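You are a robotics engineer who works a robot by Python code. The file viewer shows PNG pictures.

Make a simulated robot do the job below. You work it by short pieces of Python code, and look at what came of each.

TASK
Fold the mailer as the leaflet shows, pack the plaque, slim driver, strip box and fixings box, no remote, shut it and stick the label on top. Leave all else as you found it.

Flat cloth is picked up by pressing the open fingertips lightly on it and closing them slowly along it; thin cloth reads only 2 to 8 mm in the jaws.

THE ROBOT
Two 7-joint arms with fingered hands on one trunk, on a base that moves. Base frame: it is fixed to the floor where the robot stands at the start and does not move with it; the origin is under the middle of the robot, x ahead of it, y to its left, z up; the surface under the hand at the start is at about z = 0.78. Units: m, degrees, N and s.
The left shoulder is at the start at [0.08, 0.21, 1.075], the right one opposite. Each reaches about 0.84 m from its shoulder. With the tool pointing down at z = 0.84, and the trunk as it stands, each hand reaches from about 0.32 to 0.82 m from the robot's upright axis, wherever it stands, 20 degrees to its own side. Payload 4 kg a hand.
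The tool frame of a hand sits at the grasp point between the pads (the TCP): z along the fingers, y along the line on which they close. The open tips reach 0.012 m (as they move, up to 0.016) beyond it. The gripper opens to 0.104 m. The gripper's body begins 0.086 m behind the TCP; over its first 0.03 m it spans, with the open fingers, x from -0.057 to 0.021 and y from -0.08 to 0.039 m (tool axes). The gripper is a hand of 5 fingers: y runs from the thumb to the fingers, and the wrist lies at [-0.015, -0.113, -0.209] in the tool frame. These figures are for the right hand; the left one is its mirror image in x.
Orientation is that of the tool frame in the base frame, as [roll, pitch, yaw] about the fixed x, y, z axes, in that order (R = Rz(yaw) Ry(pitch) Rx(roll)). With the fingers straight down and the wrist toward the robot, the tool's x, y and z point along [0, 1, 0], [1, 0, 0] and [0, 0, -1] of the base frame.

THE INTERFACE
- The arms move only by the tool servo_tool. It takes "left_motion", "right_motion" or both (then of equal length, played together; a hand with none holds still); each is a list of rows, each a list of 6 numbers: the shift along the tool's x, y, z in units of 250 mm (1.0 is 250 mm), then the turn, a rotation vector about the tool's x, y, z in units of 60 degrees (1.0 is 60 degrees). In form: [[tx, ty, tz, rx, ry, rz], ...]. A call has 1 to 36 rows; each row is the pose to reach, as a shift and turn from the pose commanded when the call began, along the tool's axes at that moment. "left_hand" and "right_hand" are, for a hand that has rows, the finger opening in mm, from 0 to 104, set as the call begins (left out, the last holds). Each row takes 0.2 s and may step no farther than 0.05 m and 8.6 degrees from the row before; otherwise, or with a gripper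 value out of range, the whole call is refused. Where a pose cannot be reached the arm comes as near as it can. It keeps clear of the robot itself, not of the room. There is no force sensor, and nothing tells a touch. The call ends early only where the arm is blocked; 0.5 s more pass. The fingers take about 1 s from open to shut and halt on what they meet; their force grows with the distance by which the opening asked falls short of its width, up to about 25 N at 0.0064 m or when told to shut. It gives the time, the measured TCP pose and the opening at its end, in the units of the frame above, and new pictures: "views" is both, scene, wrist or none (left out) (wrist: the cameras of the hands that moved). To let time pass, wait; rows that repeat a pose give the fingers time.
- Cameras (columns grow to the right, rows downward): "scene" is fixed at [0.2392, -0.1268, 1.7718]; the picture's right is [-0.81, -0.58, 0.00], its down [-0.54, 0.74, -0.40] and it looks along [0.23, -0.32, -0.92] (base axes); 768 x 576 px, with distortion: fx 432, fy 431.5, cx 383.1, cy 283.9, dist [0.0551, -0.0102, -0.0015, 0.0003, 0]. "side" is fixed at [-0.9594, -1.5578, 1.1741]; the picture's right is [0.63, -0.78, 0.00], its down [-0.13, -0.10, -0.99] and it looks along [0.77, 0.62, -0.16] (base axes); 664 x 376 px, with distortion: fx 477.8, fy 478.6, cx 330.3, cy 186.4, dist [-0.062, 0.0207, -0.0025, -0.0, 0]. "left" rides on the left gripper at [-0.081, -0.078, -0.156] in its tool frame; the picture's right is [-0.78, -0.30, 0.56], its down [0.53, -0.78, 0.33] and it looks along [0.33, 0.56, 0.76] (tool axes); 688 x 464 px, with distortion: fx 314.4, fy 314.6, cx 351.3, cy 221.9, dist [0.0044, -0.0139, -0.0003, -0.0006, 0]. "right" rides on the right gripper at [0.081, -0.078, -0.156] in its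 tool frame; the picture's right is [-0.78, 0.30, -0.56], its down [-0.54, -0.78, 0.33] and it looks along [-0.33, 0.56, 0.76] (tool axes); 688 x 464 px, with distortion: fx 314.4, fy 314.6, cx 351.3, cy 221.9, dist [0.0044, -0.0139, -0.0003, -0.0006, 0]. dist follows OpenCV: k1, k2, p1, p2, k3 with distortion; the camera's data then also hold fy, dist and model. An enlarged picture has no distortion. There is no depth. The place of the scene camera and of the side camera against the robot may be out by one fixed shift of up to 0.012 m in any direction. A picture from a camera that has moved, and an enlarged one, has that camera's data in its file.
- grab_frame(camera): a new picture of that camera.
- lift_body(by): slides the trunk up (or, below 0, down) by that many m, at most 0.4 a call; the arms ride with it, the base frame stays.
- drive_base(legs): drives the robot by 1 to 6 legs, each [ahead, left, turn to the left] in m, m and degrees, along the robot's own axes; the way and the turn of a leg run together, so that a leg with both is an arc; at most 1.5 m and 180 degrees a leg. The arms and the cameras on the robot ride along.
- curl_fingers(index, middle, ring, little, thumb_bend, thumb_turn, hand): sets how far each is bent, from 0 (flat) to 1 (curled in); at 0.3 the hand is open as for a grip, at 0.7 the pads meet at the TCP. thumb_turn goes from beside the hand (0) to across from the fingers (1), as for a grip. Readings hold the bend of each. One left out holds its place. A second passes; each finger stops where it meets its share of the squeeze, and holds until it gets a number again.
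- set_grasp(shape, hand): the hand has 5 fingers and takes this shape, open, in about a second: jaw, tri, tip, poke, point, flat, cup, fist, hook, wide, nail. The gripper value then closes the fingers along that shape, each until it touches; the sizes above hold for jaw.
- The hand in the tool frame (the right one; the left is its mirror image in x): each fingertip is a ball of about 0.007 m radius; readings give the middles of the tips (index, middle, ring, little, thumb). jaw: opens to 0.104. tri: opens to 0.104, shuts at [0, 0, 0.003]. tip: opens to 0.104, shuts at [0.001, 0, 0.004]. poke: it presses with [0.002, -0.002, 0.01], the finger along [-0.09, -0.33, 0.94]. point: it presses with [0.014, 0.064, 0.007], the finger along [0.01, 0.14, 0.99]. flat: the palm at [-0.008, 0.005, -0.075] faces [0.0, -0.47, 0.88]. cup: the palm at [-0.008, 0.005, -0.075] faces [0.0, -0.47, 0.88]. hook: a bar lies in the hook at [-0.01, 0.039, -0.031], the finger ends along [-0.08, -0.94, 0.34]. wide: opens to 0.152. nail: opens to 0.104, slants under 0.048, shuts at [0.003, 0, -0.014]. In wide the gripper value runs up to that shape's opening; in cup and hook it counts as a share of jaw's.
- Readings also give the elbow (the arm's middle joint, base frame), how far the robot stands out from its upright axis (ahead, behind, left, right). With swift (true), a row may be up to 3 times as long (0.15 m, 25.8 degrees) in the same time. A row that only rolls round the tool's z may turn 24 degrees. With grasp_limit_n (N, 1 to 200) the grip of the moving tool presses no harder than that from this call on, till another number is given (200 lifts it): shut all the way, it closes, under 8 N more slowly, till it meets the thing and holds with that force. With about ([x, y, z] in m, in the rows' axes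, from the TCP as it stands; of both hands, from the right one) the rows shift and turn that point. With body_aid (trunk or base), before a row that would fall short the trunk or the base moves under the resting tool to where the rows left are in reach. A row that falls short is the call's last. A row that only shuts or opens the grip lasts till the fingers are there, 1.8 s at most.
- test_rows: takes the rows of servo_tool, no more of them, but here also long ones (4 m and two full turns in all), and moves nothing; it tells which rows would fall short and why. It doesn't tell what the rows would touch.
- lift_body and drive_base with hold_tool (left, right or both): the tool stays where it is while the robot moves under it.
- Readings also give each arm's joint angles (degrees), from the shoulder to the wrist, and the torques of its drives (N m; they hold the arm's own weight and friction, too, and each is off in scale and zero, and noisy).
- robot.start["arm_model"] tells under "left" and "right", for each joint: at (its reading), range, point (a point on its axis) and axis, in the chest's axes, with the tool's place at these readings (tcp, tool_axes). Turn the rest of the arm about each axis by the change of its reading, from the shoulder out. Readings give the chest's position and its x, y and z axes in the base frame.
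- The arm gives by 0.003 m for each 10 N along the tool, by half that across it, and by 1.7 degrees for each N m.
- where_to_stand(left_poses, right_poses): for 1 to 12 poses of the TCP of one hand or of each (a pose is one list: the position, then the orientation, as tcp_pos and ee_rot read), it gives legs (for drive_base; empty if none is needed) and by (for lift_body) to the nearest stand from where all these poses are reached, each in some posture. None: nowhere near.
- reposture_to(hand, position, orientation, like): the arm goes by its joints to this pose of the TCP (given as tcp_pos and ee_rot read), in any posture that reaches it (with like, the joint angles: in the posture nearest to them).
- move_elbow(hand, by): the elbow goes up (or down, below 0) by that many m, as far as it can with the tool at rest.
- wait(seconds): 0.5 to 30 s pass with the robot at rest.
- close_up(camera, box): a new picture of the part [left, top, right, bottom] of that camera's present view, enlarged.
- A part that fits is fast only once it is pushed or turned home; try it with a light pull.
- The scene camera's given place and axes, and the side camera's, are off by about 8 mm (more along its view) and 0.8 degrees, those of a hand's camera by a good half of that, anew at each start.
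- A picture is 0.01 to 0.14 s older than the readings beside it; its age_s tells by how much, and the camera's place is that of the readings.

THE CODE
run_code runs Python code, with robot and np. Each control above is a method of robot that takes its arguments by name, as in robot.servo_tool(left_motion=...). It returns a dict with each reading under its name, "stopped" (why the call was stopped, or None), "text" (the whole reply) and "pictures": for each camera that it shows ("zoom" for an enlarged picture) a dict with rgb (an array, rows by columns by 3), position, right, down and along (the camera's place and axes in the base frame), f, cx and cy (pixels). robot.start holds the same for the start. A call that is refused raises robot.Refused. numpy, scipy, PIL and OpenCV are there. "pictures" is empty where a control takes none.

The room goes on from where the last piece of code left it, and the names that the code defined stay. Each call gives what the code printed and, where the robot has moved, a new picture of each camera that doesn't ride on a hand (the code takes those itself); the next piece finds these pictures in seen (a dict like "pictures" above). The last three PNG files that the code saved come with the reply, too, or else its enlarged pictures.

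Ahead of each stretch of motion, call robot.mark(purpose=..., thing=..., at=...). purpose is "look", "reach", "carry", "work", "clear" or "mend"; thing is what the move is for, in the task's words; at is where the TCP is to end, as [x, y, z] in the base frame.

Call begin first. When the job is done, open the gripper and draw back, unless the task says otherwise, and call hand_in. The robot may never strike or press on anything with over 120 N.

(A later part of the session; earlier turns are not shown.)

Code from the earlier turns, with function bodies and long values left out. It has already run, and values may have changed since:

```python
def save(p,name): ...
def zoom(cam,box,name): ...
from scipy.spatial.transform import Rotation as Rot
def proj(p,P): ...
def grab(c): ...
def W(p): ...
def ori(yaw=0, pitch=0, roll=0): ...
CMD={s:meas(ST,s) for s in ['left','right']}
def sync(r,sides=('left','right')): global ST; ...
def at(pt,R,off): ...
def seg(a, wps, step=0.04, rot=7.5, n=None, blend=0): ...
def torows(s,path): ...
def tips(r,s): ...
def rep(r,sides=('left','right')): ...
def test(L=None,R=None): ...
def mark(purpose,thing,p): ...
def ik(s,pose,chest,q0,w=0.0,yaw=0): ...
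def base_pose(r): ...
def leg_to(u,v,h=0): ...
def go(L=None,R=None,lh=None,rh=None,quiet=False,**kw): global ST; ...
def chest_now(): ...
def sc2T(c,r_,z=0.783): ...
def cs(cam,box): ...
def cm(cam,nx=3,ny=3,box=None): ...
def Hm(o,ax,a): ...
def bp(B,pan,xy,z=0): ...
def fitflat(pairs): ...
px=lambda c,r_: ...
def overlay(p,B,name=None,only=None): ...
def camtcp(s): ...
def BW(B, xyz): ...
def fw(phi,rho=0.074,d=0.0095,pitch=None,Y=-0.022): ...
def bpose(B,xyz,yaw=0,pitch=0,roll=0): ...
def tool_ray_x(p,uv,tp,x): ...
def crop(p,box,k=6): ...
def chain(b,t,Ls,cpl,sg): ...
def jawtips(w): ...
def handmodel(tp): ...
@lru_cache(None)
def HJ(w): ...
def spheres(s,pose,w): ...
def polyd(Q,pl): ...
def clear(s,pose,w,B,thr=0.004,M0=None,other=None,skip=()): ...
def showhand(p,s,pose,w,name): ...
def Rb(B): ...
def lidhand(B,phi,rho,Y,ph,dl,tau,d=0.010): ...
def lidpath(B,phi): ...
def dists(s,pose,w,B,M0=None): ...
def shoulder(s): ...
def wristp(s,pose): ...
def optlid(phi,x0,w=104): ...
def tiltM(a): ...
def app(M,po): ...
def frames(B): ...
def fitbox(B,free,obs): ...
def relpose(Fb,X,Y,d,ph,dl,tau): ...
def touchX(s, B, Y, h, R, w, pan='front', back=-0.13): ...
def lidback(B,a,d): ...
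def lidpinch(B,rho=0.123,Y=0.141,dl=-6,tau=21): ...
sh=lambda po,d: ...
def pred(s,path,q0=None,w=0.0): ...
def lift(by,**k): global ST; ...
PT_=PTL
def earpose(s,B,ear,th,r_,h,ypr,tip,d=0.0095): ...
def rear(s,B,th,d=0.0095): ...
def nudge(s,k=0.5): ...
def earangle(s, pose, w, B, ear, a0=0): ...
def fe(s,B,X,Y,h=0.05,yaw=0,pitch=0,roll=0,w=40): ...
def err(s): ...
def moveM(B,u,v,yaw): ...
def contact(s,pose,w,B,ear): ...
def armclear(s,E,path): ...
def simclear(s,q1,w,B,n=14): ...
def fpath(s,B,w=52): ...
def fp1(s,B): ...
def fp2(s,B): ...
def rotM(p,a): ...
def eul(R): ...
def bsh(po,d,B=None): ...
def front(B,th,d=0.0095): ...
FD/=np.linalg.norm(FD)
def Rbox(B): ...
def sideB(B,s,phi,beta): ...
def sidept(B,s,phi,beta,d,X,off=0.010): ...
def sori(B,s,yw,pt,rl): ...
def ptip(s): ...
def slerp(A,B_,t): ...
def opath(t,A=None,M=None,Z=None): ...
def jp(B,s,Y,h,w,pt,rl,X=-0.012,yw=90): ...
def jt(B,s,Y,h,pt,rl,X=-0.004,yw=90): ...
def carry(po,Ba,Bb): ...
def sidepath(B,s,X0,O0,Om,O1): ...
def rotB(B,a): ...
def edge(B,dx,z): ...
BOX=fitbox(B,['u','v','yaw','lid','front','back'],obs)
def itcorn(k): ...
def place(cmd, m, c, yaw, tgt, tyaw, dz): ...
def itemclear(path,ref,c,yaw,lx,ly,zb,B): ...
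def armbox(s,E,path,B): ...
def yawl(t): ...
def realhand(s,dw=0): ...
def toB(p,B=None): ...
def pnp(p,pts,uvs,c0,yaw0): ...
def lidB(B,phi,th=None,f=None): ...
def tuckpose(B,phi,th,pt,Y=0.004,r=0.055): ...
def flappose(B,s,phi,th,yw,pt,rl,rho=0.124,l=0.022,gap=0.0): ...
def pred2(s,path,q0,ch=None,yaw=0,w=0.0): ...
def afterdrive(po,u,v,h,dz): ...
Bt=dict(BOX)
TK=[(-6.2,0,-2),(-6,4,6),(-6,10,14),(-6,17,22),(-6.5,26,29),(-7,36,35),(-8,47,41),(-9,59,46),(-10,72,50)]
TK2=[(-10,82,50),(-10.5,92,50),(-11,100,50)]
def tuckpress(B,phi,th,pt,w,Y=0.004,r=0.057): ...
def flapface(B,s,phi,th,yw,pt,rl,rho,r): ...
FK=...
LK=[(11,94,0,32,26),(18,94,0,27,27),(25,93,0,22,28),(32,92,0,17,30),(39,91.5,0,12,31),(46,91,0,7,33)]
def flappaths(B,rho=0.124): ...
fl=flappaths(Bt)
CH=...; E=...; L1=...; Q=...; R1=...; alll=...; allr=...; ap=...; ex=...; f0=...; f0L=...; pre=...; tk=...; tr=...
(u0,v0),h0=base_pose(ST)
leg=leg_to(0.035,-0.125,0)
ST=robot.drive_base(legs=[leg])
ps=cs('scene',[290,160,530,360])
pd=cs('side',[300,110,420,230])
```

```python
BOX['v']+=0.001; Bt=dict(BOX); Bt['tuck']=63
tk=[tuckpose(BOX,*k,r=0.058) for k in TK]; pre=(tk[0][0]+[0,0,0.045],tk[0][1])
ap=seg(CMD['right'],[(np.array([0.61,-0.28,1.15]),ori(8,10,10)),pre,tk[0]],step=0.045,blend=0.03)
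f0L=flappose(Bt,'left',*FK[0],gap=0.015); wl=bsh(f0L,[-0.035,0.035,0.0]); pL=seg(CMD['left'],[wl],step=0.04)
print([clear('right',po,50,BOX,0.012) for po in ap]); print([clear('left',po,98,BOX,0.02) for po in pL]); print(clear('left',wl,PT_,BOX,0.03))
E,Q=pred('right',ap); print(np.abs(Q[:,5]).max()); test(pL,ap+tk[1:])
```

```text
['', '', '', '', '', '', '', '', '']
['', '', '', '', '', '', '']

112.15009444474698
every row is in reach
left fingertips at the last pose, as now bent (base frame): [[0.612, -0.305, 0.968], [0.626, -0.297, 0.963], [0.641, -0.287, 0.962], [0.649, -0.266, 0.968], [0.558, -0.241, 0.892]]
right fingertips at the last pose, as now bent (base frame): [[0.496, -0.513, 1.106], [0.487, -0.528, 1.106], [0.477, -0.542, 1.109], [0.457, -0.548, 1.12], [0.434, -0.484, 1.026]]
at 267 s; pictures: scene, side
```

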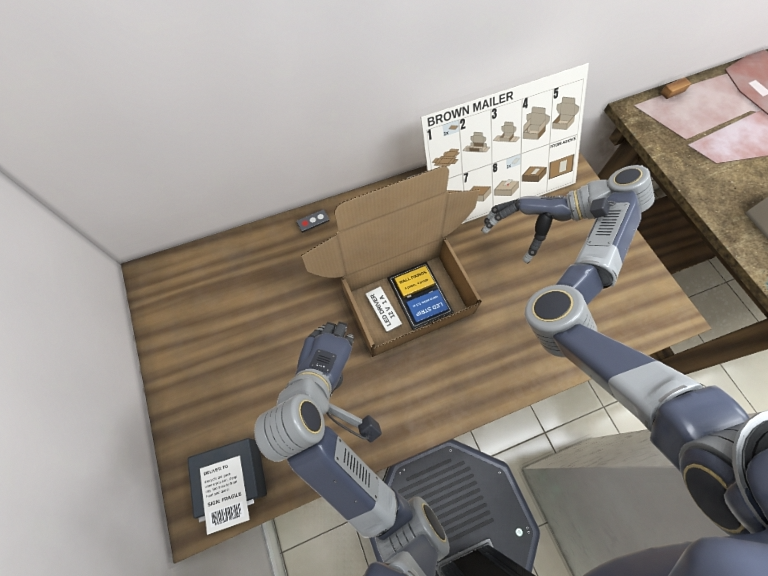

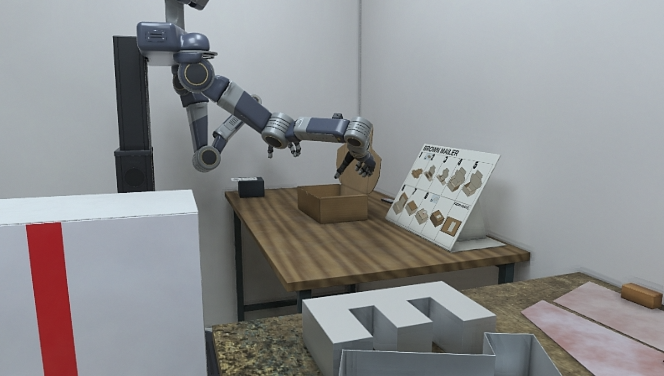

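```python
r=go(pL,ap,rh=50)
print(toB(tips(ST,'right')).round(4),toB(bp(BOX,'tuck',(0.424,0))).round(4))
pd=cs('side',[300,90,420,210]); overlay(pd,BOX,'a.png'); pr=grab('right'); overlay(pr,BOX,'b.png')
```

```text
t 269.7 stopped None
left tcp [0.6414 0.0863 0.9312] err mm [-0.1  0.7 -0.4] deg 0.14 w 0.0959 elbow [0.245 0.006 1.013]
   q [-22.9, 32.1, 74.4, 72.8, 52.1, -75.1, -78.4] tq [1.09, 8.9, -2.65, 5.1, 1.14, -0.23, -0.06]
right tcp [ 0.7058 -0.1716  1.0994] err mm [-2.2  3.6  0.4] deg 0.34 w 0.0499 elbow [ 0.34  -0.175  1.161]
   q [-33.6, 71.2, 35.7, 57.6, -37.9, -83.4, -2.0] tq [1.1, 14.3, -2.41, 4.28, 0.13, 1.07, -0.16]
[[ 0.1483  0.0134  0.311 ]
 [ 0.1477 -0.0033  0.3112]
 [ 0.1488 -0.0208  0.314 ]
 [ 0.1501 -0.0354  0.3262]
 [ 0.083   0.0075  0.3144]] [ 0.1169 -0.      0.3348]
at 270 s; pictures: scene, side, a.png, b.png
```

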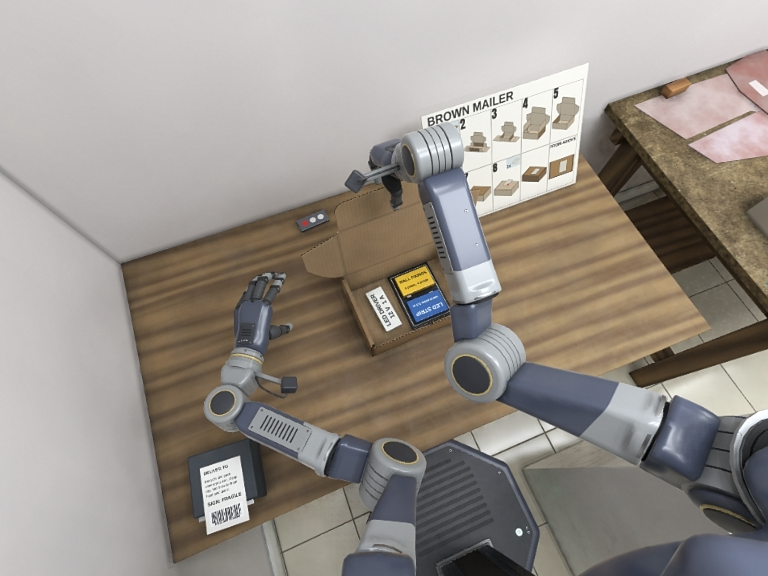

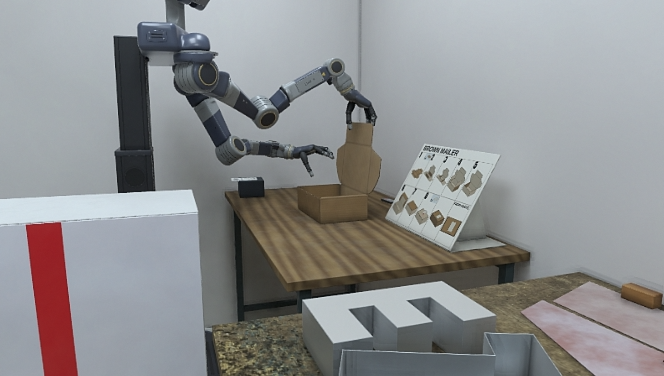

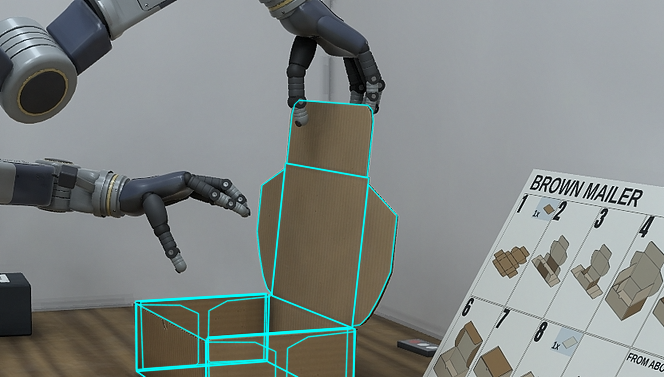

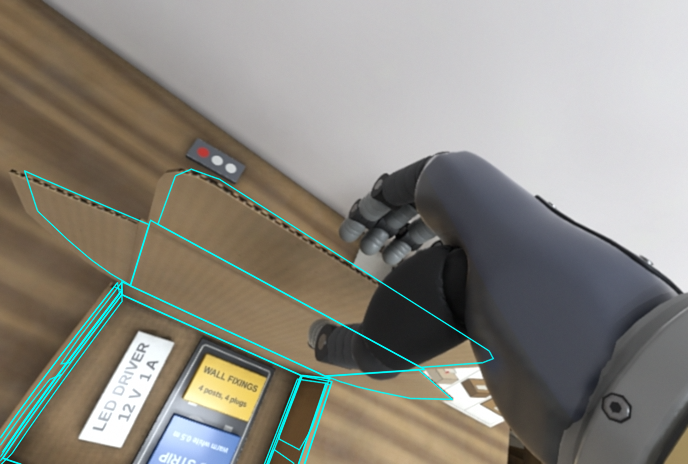

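```python
mark('work','mailer lid front tuck',tk[-1][0])
r=go(R=[tk[0]],rh=0,grasp_limit_n=10,quiet=True); print(r['right_fingertips'])
r=go(R=tk[1:]); print(r['right_fingertips'])
b=lidB(BOX,-10,72)
ps=cs('scene',[290,160,530,360]); overlay(ps,b,'a.png'); pd=cs('side',[300,110,420,230]); overlay(pd,b,'b.png')
```

```text
[[0.0074, 0.0012, 0.0045], [-0.0116, 0.0036, 0.0016], [-0.0276, 0.0034, 0.0009], [-0.0423, 0.0021, -0.0118], [-0.0002, -0.0117, 0.0032]]
t 274.2 stopped None
right tcp [ 0.6541 -0.1746  1.0764] err mm [-3.7  2.1  7.4] deg 1.01 w 0.0 elbow [ 0.157 -0.246  0.985]
   q [-58.0, 22.2, 42.2, 96.8, -38.2, -26.5, 20.5] tq [1.81, 5.08, 0.59, 2.63, -0.34, -0.25, -0.17]
[[0.0055, 0.0039, 0.0033], [-0.0105, 0.0047, 0.0028], [-0.027, 0.0042, 0.0013], [-0.0423, 0.0042, -0.0131], [-0.0002, -0.0104, 0.0025]]
at 274 s; pictures: scene, side, a.png, b.png
```

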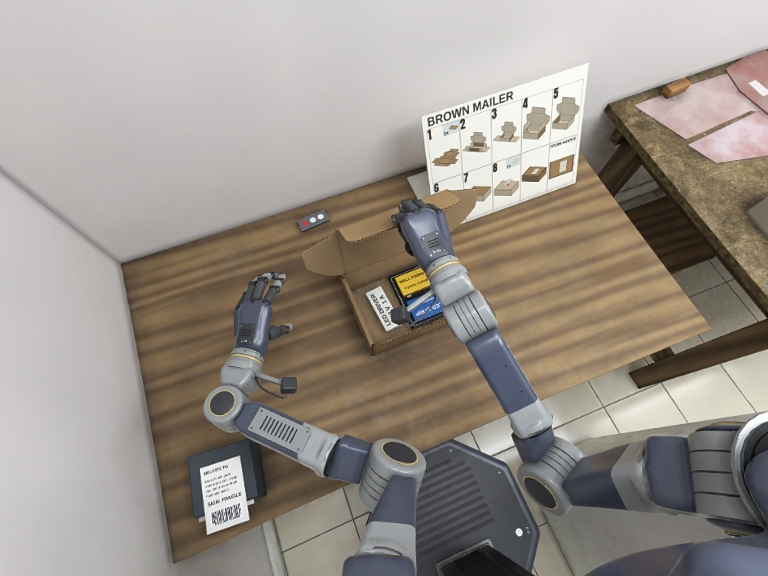

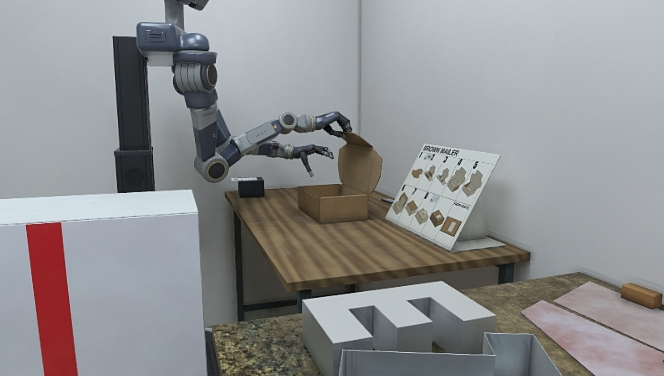

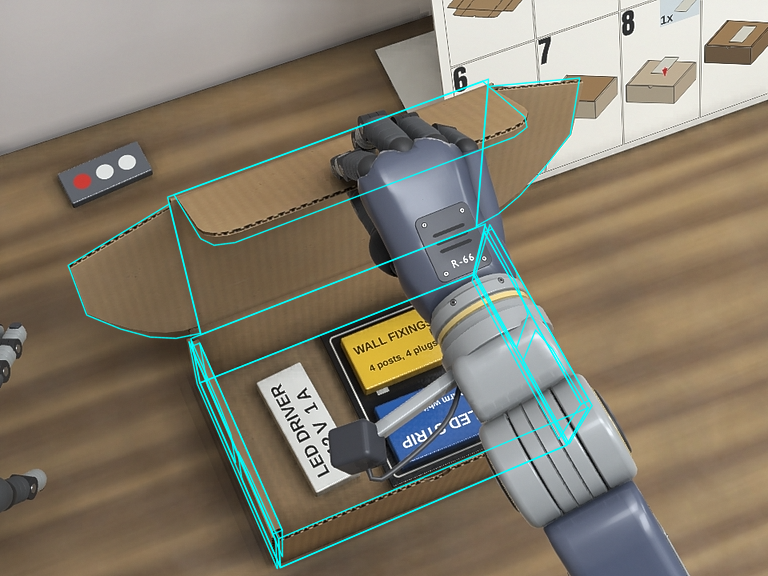

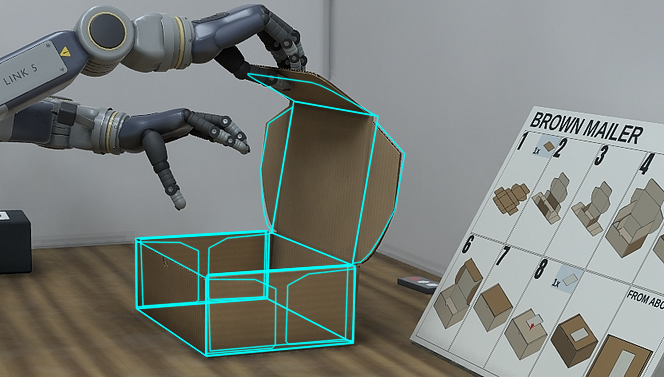

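```python
r=go(R=[tuckpose(BOX,-10,79,52,r=0.058),tuckpose(BOX,-10,85,53,r=0.058)],quiet=True)
r=go(R=[tuckpress(BOX,-10,91,53,20),tuckpress(BOX,-10,99,53,20),tuckpress(BOX,-10,104,53,20)],rh=20,grasp_limit_n=200)
b=lidB(BOX,-10,100)
ps=cs('scene',[290,160,530,360]); overlay(ps,b,'a.png'); pd=cs('side',[320,120,400,200]); overlay(pd,b,'b.png')
```

```text
t 276.3 stopped None
right tcp [ 0.6364 -0.1765  1.0361] err mm [-1.8  0.7  4.7] deg 0.65 w 0.0261 elbow [ 0.119 -0.264  0.978]
   q [-72.0, 16.1, 55.7, 95.1, -56.4, -17.8, 41.1] tq [1.53, 4.62, -0.83, 4.8, -0.07, 0.46, -0.16]
at 276 s; pictures: scene, side, a.png, b.png
```

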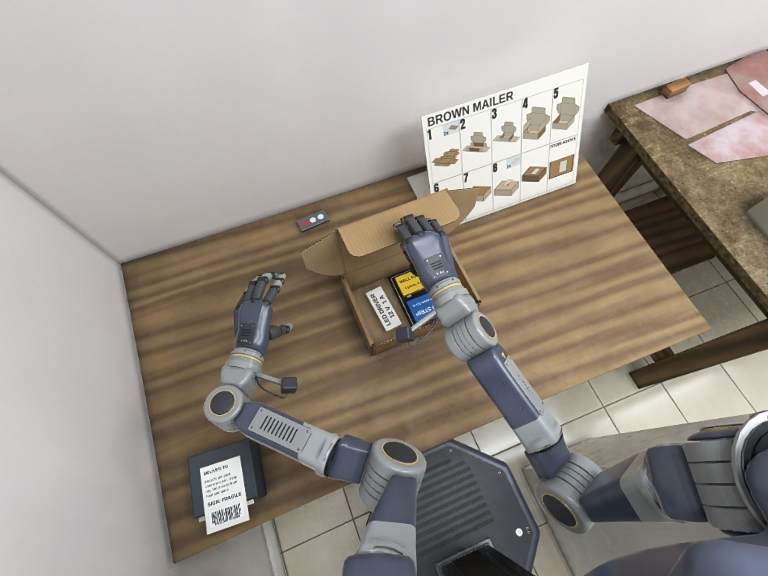

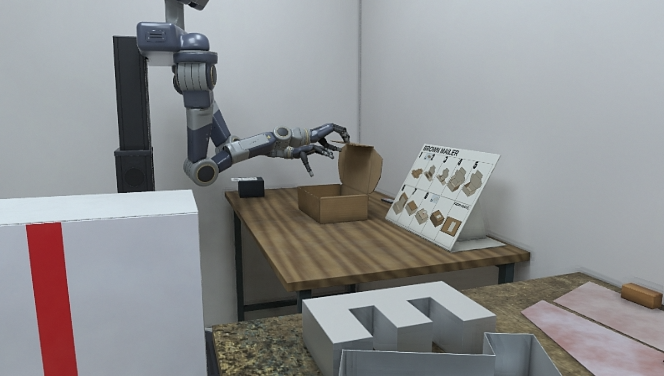

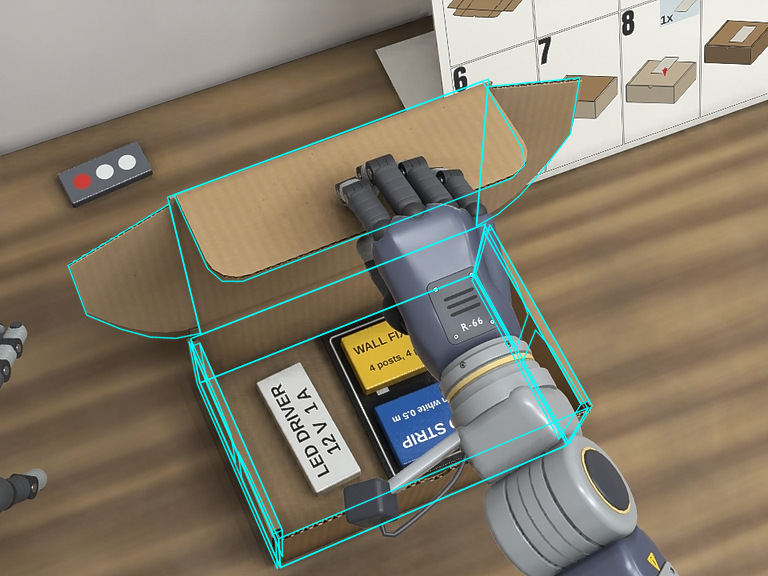

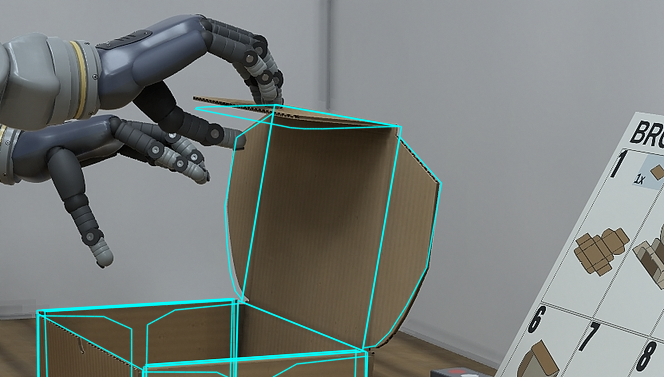

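```python
ex=[tuckpress(BOX,-9,88,50,30),tuckpress(BOX,-8,72,47,30),tuckpress(BOX,-7,58,44,30,r=0.064)]; ex.append(sh(ex[-1],[0,0,-0.04]))
Bt=dict(BOX); Bt['tuck']=59
f0R=flappose(Bt,'right',*FK[0],gap=0.015); wr=bsh(f0R,[-0.035,-0.035,0.0])
tr=seg(ex[-1],[(BW(BOX,[0.0,-0.19,0.26]),slerp(ex[-1][1],wr[1],0.7)),wr],step=0.045,blend=0.03)
print([clear('right',po,30,Bt,0.012) for po in (ex+tr)[2:]]); print(clear('right',wr,PT_,Bt,0.03))
fl=flappaths(Bt); E,Q=pred('right',ex+tr+fl['right']); print(np.c_[Q.round(0),E.round(2)][::2])
test(None,ex+tr+[f0R]+fl['right']); test([f0L]+fl['left'],None)
```

```text
['indexT/tuck:3 middleT/tuck:3 ringT/tuck:5 littleT/tuck:8', '', 'indexT/tuck:11 middleT/tuck:10 ringT/tuck:12', 'indexT/tuck:9 middleT/tuck:6 ringT/tuck:6', '', '', '', '', '', '']

left rho,r 0.109 0.06
right rho,r 0.109 0.06
[[-67.    17.    50.    98.   -44.   -24.    29.     0.     0.13  -0.26   0.98]
 [-60.    24.    44.   101.   -31.   -37.    12.     0.     0.16  -0.24   0.99]
 [-54.    17.    44.   113.    -9.   -44.    -2.     0.     0.15  -0.27   0.98]
 [-33.    13.    49.   110.    37.   -52.   -34.     0.     0.15  -0.29   0.98]
 [-12.    22.    52.    95.    56.   -74.   -56.     0.     0.21  -0.3    0.99]
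 [  4.    33.    51.    67.    56.   -81.   -74.     0.     0.27  -0.33   1.01]
 [  6.    39.    49.    51.    55.   -76.   -81.     0.     0.29  -0.34   1.03]
 [  1.    32.    51.    62.    58.   -77.   -78.     0.     0.26  -0.32   1.01]
 [-13.    19.    55.    78.    65.   -64.   -71.     0.     0.2   -0.3    0.98]
 [-24.     7.    54.    87.    72.   -50.   -65.     0.     0.13  -0.31   0.97]
 [-28.     1.    51.    91.    74.   -44.   -60.     0.     0.1   -0.33   0.97]
 [-30.    -2.    49.    94.    70.   -44.   -52.     0.     0.09  -0.33   0.97]
 [-29.    -3.    50.    99.    59.   -52.   -37.     0.     0.08  -0.34   0.97]
 [-28.    -1.    52.    99.    52.   -64.   -29.     0.     0.09  -0.33   0.97]
 [-25.     4.    54.    97.    45.   -75.   -24.     0.     0.12  -0.32   0.97]]
every row is in reach
right fingertips at the last pose, as now bent (base frame): [[0.269, -0.549, 0.889], [0.263, -0.562, 0.88], [0.253, -0.575, 0.874], [0.243, -0.593, 0.876], [0.233, -0.535, 0.882]]
every row is in reach
left fingertips at the last pose, as now bent (base frame): [[0.438, -0.333, 0.893], [0.446, -0.321, 0.884], [0.456, -0.308, 0.878], [0.464, -0.287, 0.884], [0.345, -0.27, 0.877]]
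at 276 s; pictures: scene, side
```

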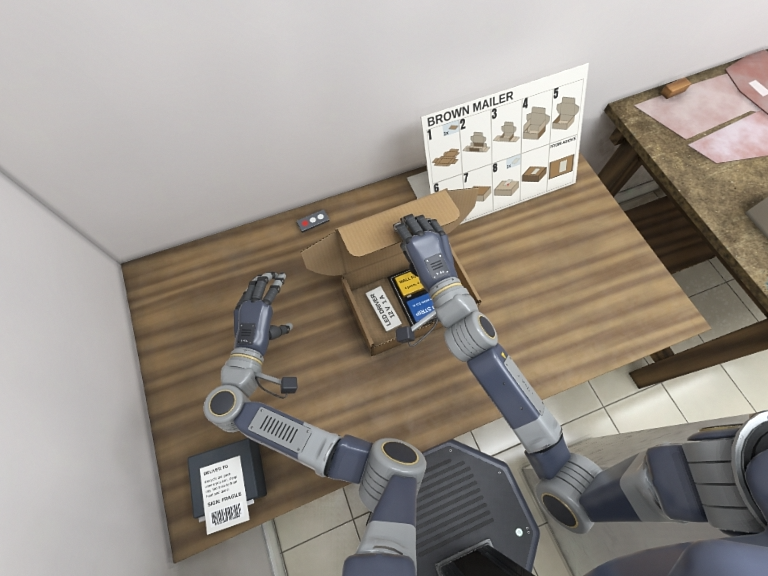

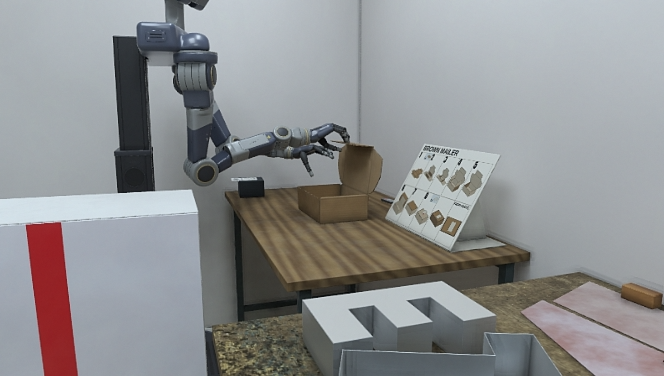

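```python
ex[-1]=sh(ex[-2],[0,0,-0.045])
tr=seg(ex[-1],[(BW(BOX,[-0.02,-0.17,0.27]),slerp(ex[-1][1],wr[1],0.6)),wr],step=0.045,blend=0.03)
print([clear('right',po,30,Bt,0.012) for po in (ex+tr)[2:]])
mark('reach','mailer lid side flaps',wr[0])
r=go(R=ex+tr,rh=30)
ST=robot.set_grasp(shape='point',hand='right'); ST=robot.set_grasp(shape='point',hand='left')
ps=cs('scene',[280,150,540,345]); overlay(ps,Bt,'a.png'); save(ps,'c.png'); pd=cs('side',[310,120,410,220]); overlay(pd,Bt,'b.png')
```

```text
['indexT/tuck:3 middleT/tuck:3 ringT/tuck:5 littleT/tuck:8', '', '', '', '', '', '', '', '', '']
t 280.0 stopped None
right tcp [ 0.6586 -0.4486  0.9311] err mm [ 1.6 -1.  -0.5] deg 0.13 w 0.0322 elbow [ 0.294 -0.361  1.032]
   q [12.9, 39.6, 49.4, 50.5, 53.4, -82.4, -82.7] tq [0.65, 11.5, -1.12, 4.84, 1.46, -0.04, -0.14]
at 283 s; pictures: scene, side, a.png, c.png, b.png
```

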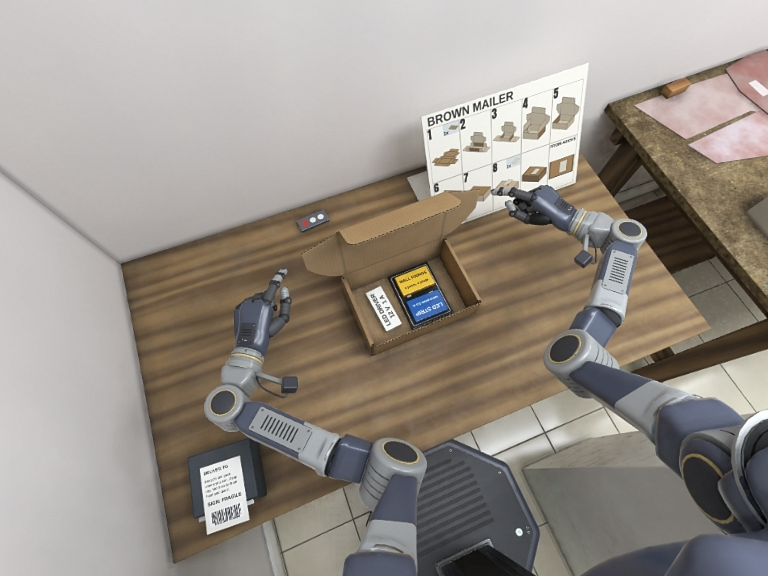

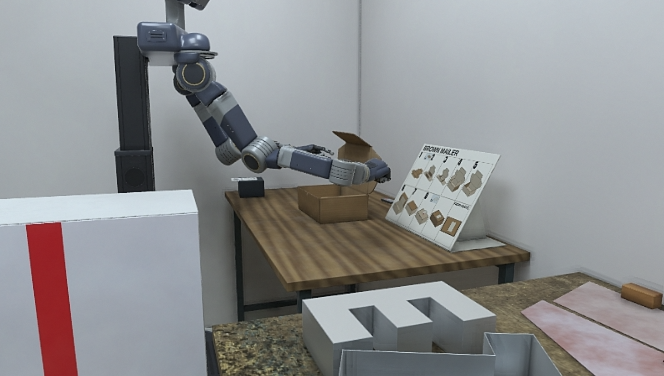

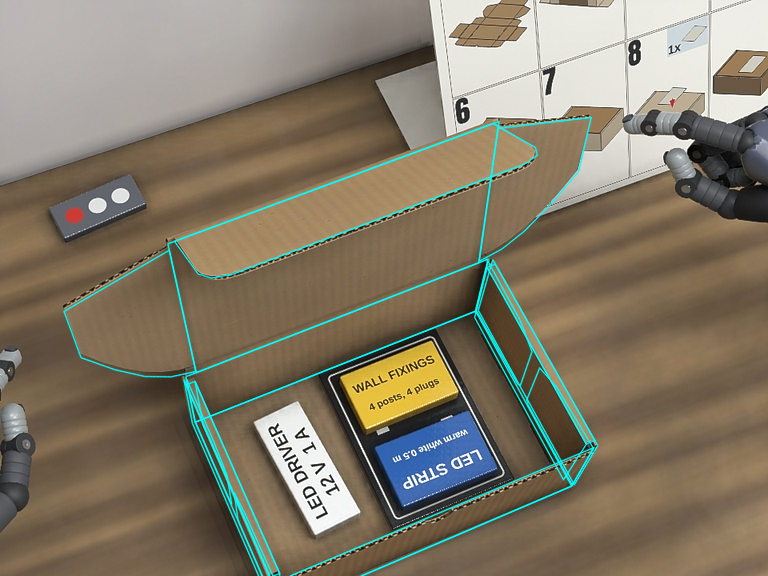

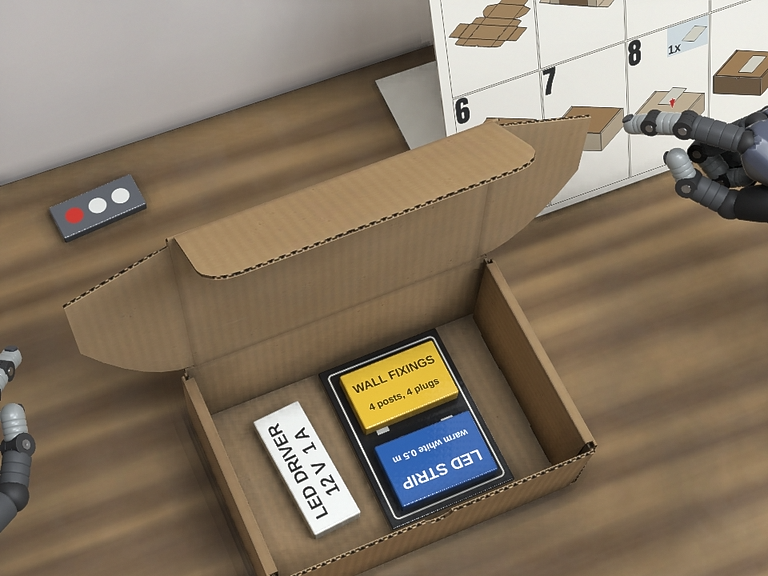

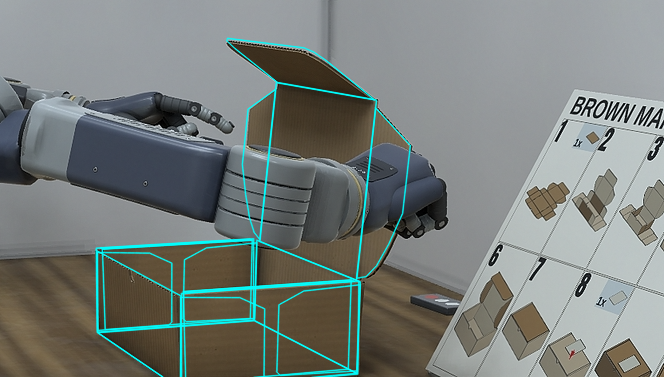

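```python
print([ (proj(ps,W(tips(ST,s)[0]))).round(0) for s in ('left','right')])
Bt['v']+=0.001; BOX=Bt; fl=flappaths(BOX)
g0={s:flappose(BOX,s,*FK[0],gap=0.007) for s in ('left','right')}
pa={s:seg(CMD[s],[bsh(g0[s],[0.004,0.018*(1 if s=='left' else -1),0]),g0[s]],step=0.025,blend=0.008) for s in g0}
print([[clear(s,po,PT_,BOX,0.008) for po in pa[s]] for s in pa])
r=go(pa['left'],pa['right'])
ps=cs('scene',[280,150,540,345]); overlay(ps,BOX,'a.png')
pl=grab('left'); pr=grab('right'); overlay(pl,BOX,'b.png',only=['fL']); overlay(pr,BOX,'c.png',only=['fR'])
```

```text
[array([ 17., 361.]), array([636., 125.])]
left rho,r 0.109 0.06
right rho,r 0.109 0.06
[['', '', 'indexM/fL:7 indexT/fL:7'], ['', '', '']]
t 284.9 stopped None
left tcp [0.6718 0.046  0.9331] err mm [-0.8 -0.5  0.9] deg 0.09 w 0.0962 elbow [ 0.256 -0.008  1.02 ]
   q [-25.9, 35.1, 72.3, 69.1, 50.5, -68.0, -78.5] tq [0.43, 10.16, -2.74, 4.71, 1.14, -0.12, -0.04]
right tcp [ 0.6836 -0.4035  0.9324] err mm [-2.1  1.1  0.2] deg 0.22 w 0.0957 elbow [ 0.295 -0.344  1.027]
   q [6.1, 39.4, 49.3, 51.0, 54.5, -76.0, -81.5] tq [1.02, 12.04, -1.47, 4.88, 1.25, -0.15, -0.1]
at 285 s; pictures: scene, side, a.png, b.png, c.png
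```

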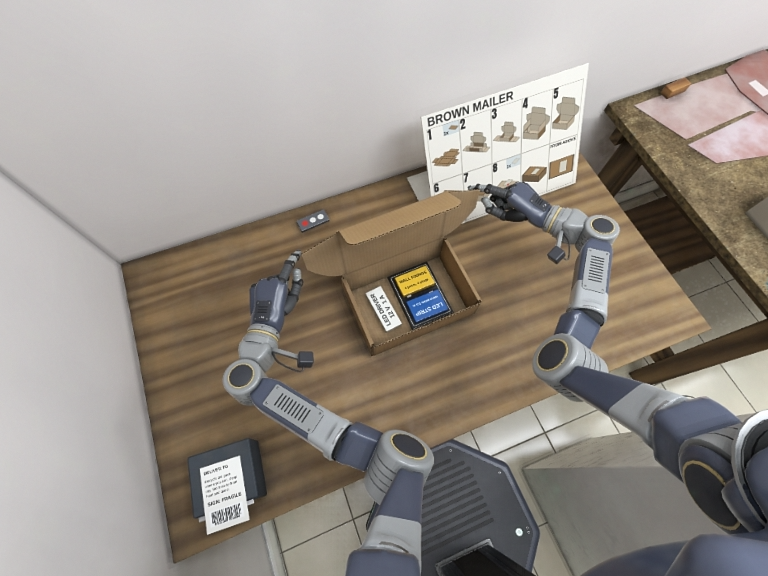

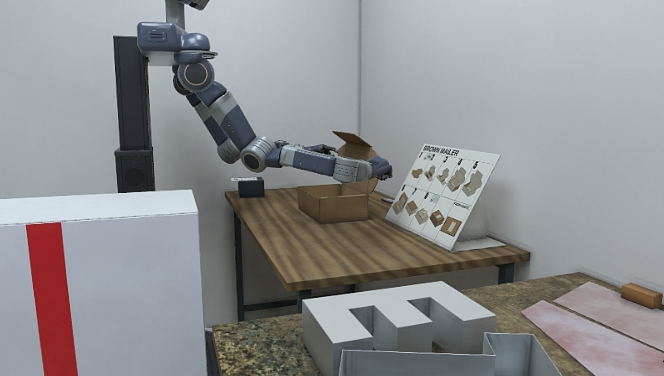

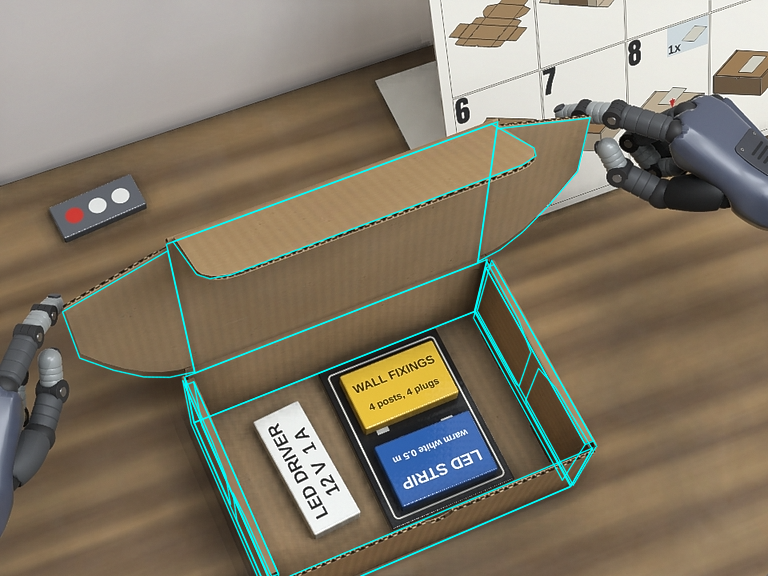

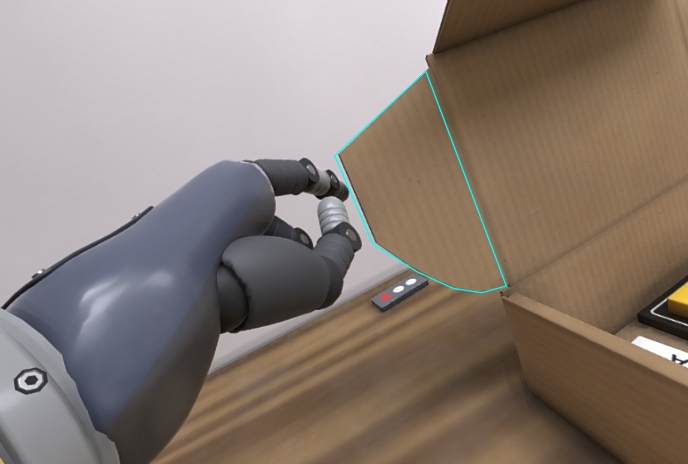

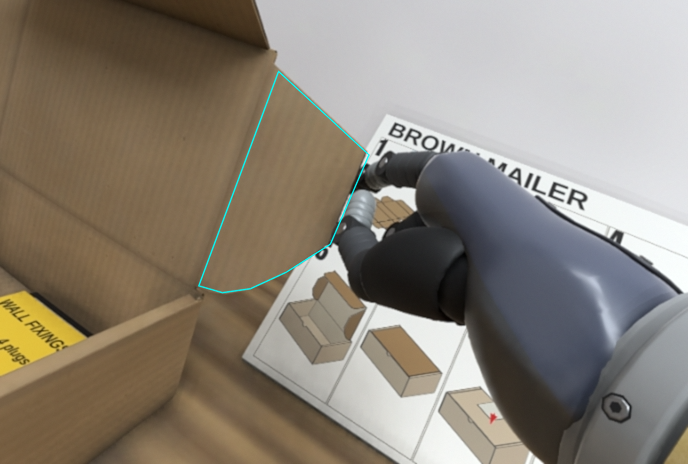

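```python
mark('work','mailer lid side flaps',fl['left'][10][0])
r=go(fl['left'][:6],fl['right'][:6])
b=lidB(BOX,0,None,44)
ps=cs('scene',[280,150,540,345]); overlay(ps,b,'a.png')
pl=grab('left'); pr=grab('right'); overlay(pl,b,'b.png',only=['fL']); overlay(pr,b,'c.png',only=['fR'])
```

```text
t 286.7 stopped None
left tcp [0.5977 0.0163 0.9352] err mm [0.5 4.4 1.1] deg 0.69 w 0.0962 elbow [ 0.122 -0.051  1.003]
   q [-78.4, 24.8, 107.1, 93.4, 58.9, -43.9, -70.9] tq [-2.13, 4.85, -3.97, 4.8, 0.78, -0.89, -0.21]
right tcp [ 0.6078 -0.3741  0.9342] err mm [-0.6  0.4  0.1] deg 0.53 w 0.0 elbow [ 0.15  -0.3    0.975]
   q [-26.1, 11.7, 60.9, 85.3, 68.7, -54.2, -65.9] tq [-0.87, 5.62, -2.22, 5.92, 1.2, -0.31, -0.2]
at 287 s; pictures: scene, side, a.png, b.png, c.png
```

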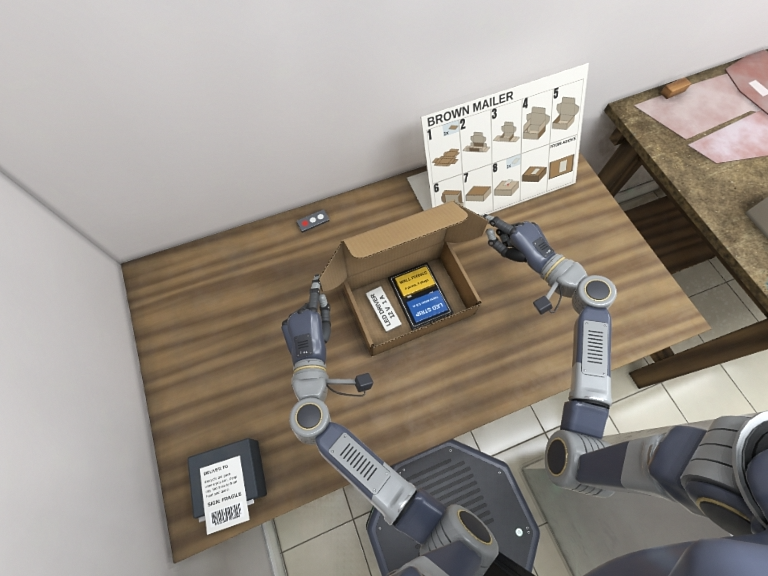

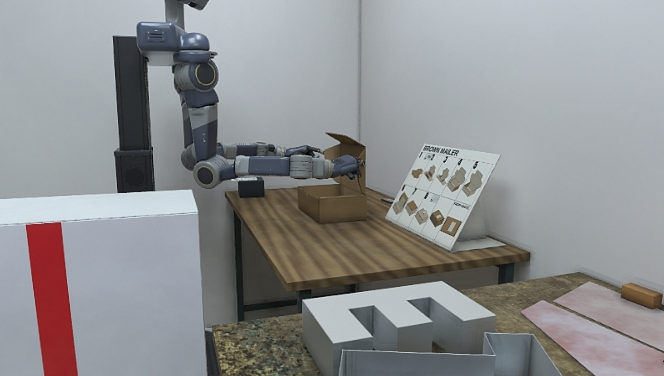

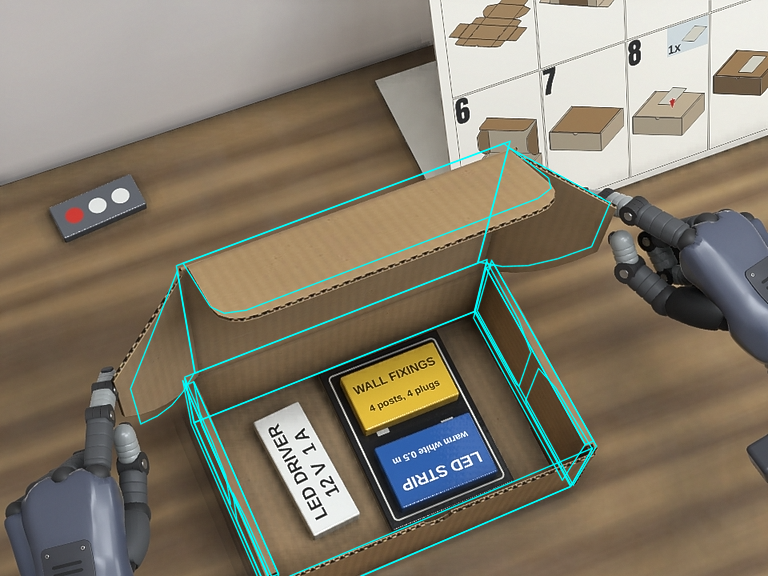

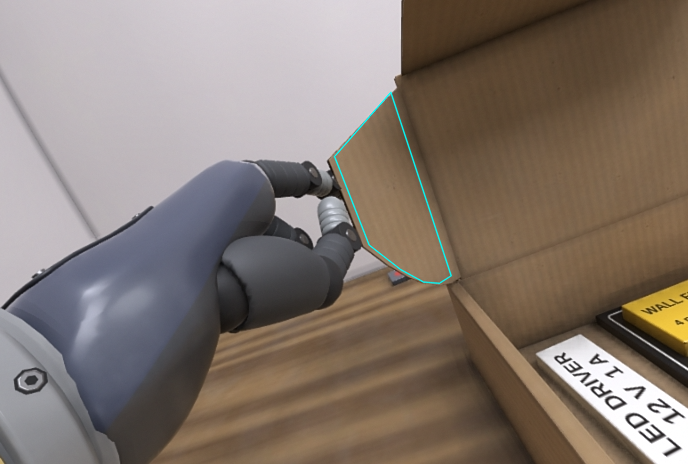

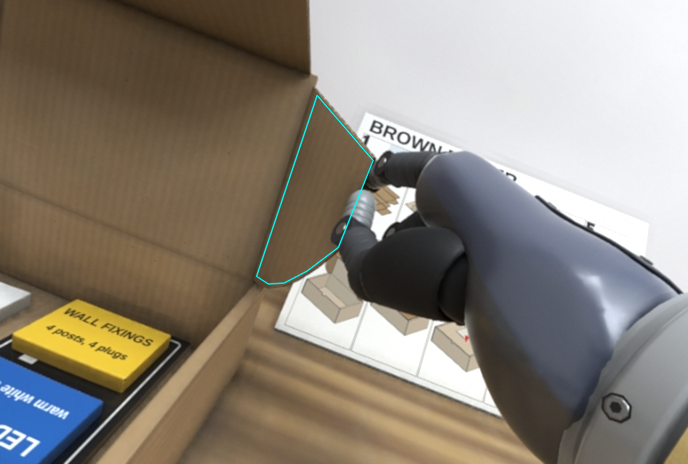

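```python
OFF={'left':np.array([0.001,-0.0055,0]),'right':np.array([0.001,0.002,0])}
pa={s:[bsh(po,OFF[s]) for po in fl[s][6:11]] for s in fl}
r=go(pa['left'],pa['right']); print([toB(tips(ST,s)[0]).round(4) for s in fl])
b=lidB(BOX,5,None,94)
ps=cs('scene',[300,170,520,335]); overlay(ps,b,'a.png')
pl=grab('left'); pr=grab('right'); overlay(pl,b,'b.png',only=['fL']); overlay(pr,b,'c.png',only=['fR'])
```

```text
t 288.5 stopped None
left tcp [ 0.5581 -0.0466  0.9298] err mm [-1.4  0.2  0.1] deg 0.35 w 0.0962 elbow [ 0.087 -0.094  1.029]
   q [-92.0, 34.2, 118.1, 99.6, 49.8, -44.8, -67.2] tq [0.02, 4.5, -3.52, 4.73, 0.57, -0.48, -0.09]
right tcp [ 0.5652 -0.3238  0.9294] err mm [-2.4 -2.1 -0.3] deg 0.38 w 0.0959 elbow [ 0.08  -0.342  0.973]
   q [-37.5, -3.3, 54.9, 94.9, 70.5, -41.7, -50.7] tq [0.24, 3.84, -0.68, 5.55, 0.91, -0.18, -0.24]
[array([0.0168, 0.1236, 0.1891]), array([ 0.0173, -0.1286,  0.1897])]
at 288 s; pictures: scene, side, a.png, b.png, c.png
```

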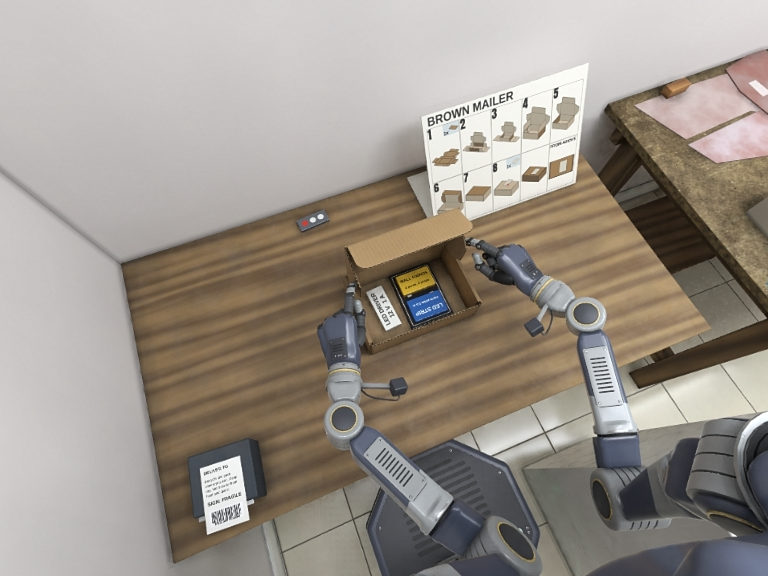

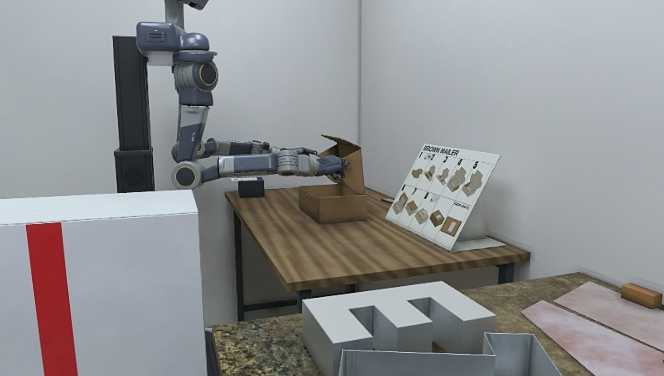

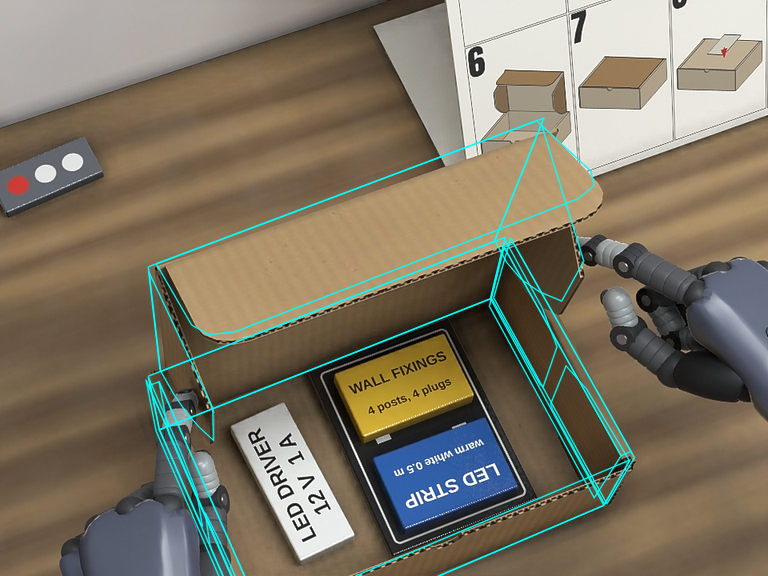

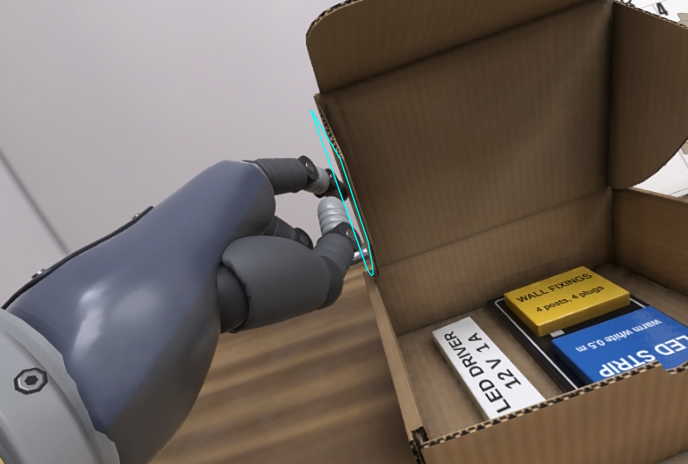

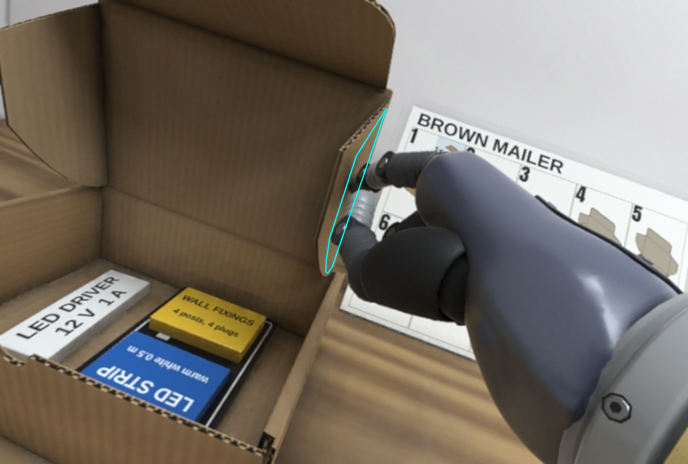

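```python
pz=cs('scene',[440,195,495,250]); pz2=cs('scene',[330,240,385,305]); save(pz,'a.png'); save(pz2,'b.png')
zoom('left',[320,220,420,320],'c.png')
```

```text
at 288 s; pictures: a.png, b.png, c.png
```

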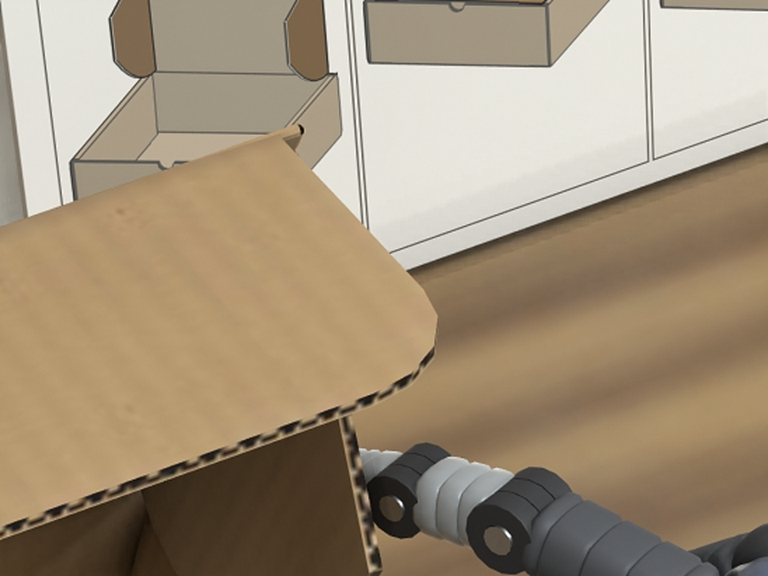

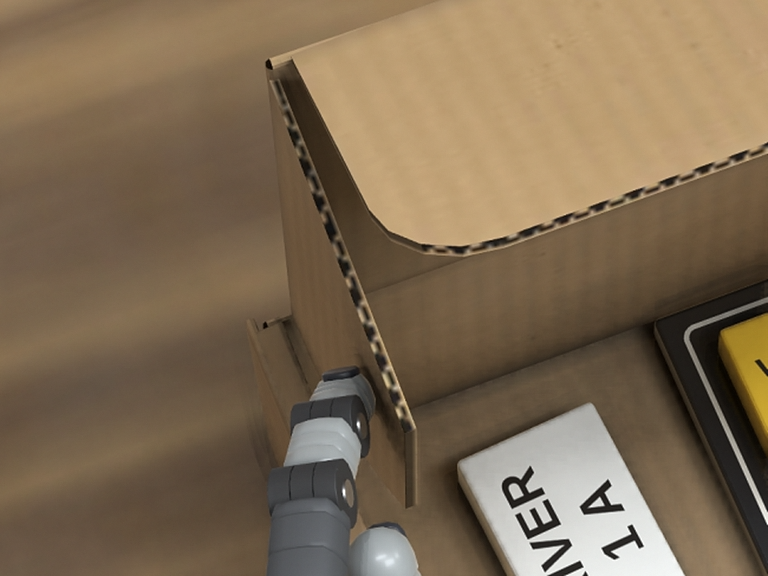

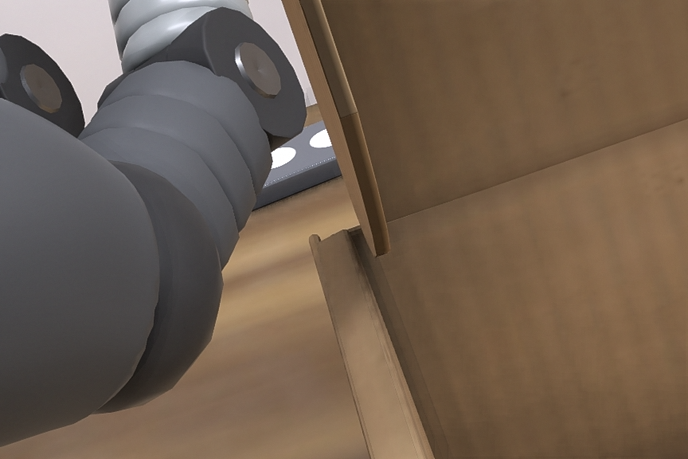

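```python
obs=[(pz,(300,129),'lid',(0.3443,-0.1225)),(pz2,(269,65),'lid',(0.3443,0.1225)),(pz2,(411,429),'fL',(0.31,0.2012)),(pz2,(412,506),'fL',(0.2491,0.2012)),(pz,(376,574),'fR',(0.31,-0.2012)),(ps,(564,311),'fR',(0.2491,-0.2012)),(pz2,(266,324),'back',(0.1751,0.131)),(ps,(630,462),'front',(-0.1738,-0.131))]
b=fitbox(lidB(BOX,8,None,94),['u','v','yaw','lid','fL','fR'],obs)
zoom('right',[270,215,370,315],'a.png')
```

```text
{'u': 0.5895, 'v': -0.1836, 'yaw': 0.2443, 'lid': 8.707, 'fL': 91.9695, 'fR': 97.2562} res mm [-0.2 -0.3  0.4  0.6  0.3  0.6 -0.3 -0.5  1.1 -1.7 -2.   0.3 -1.6 -1.   1.3  1.8]
at 288 s; pictures: a.png
```

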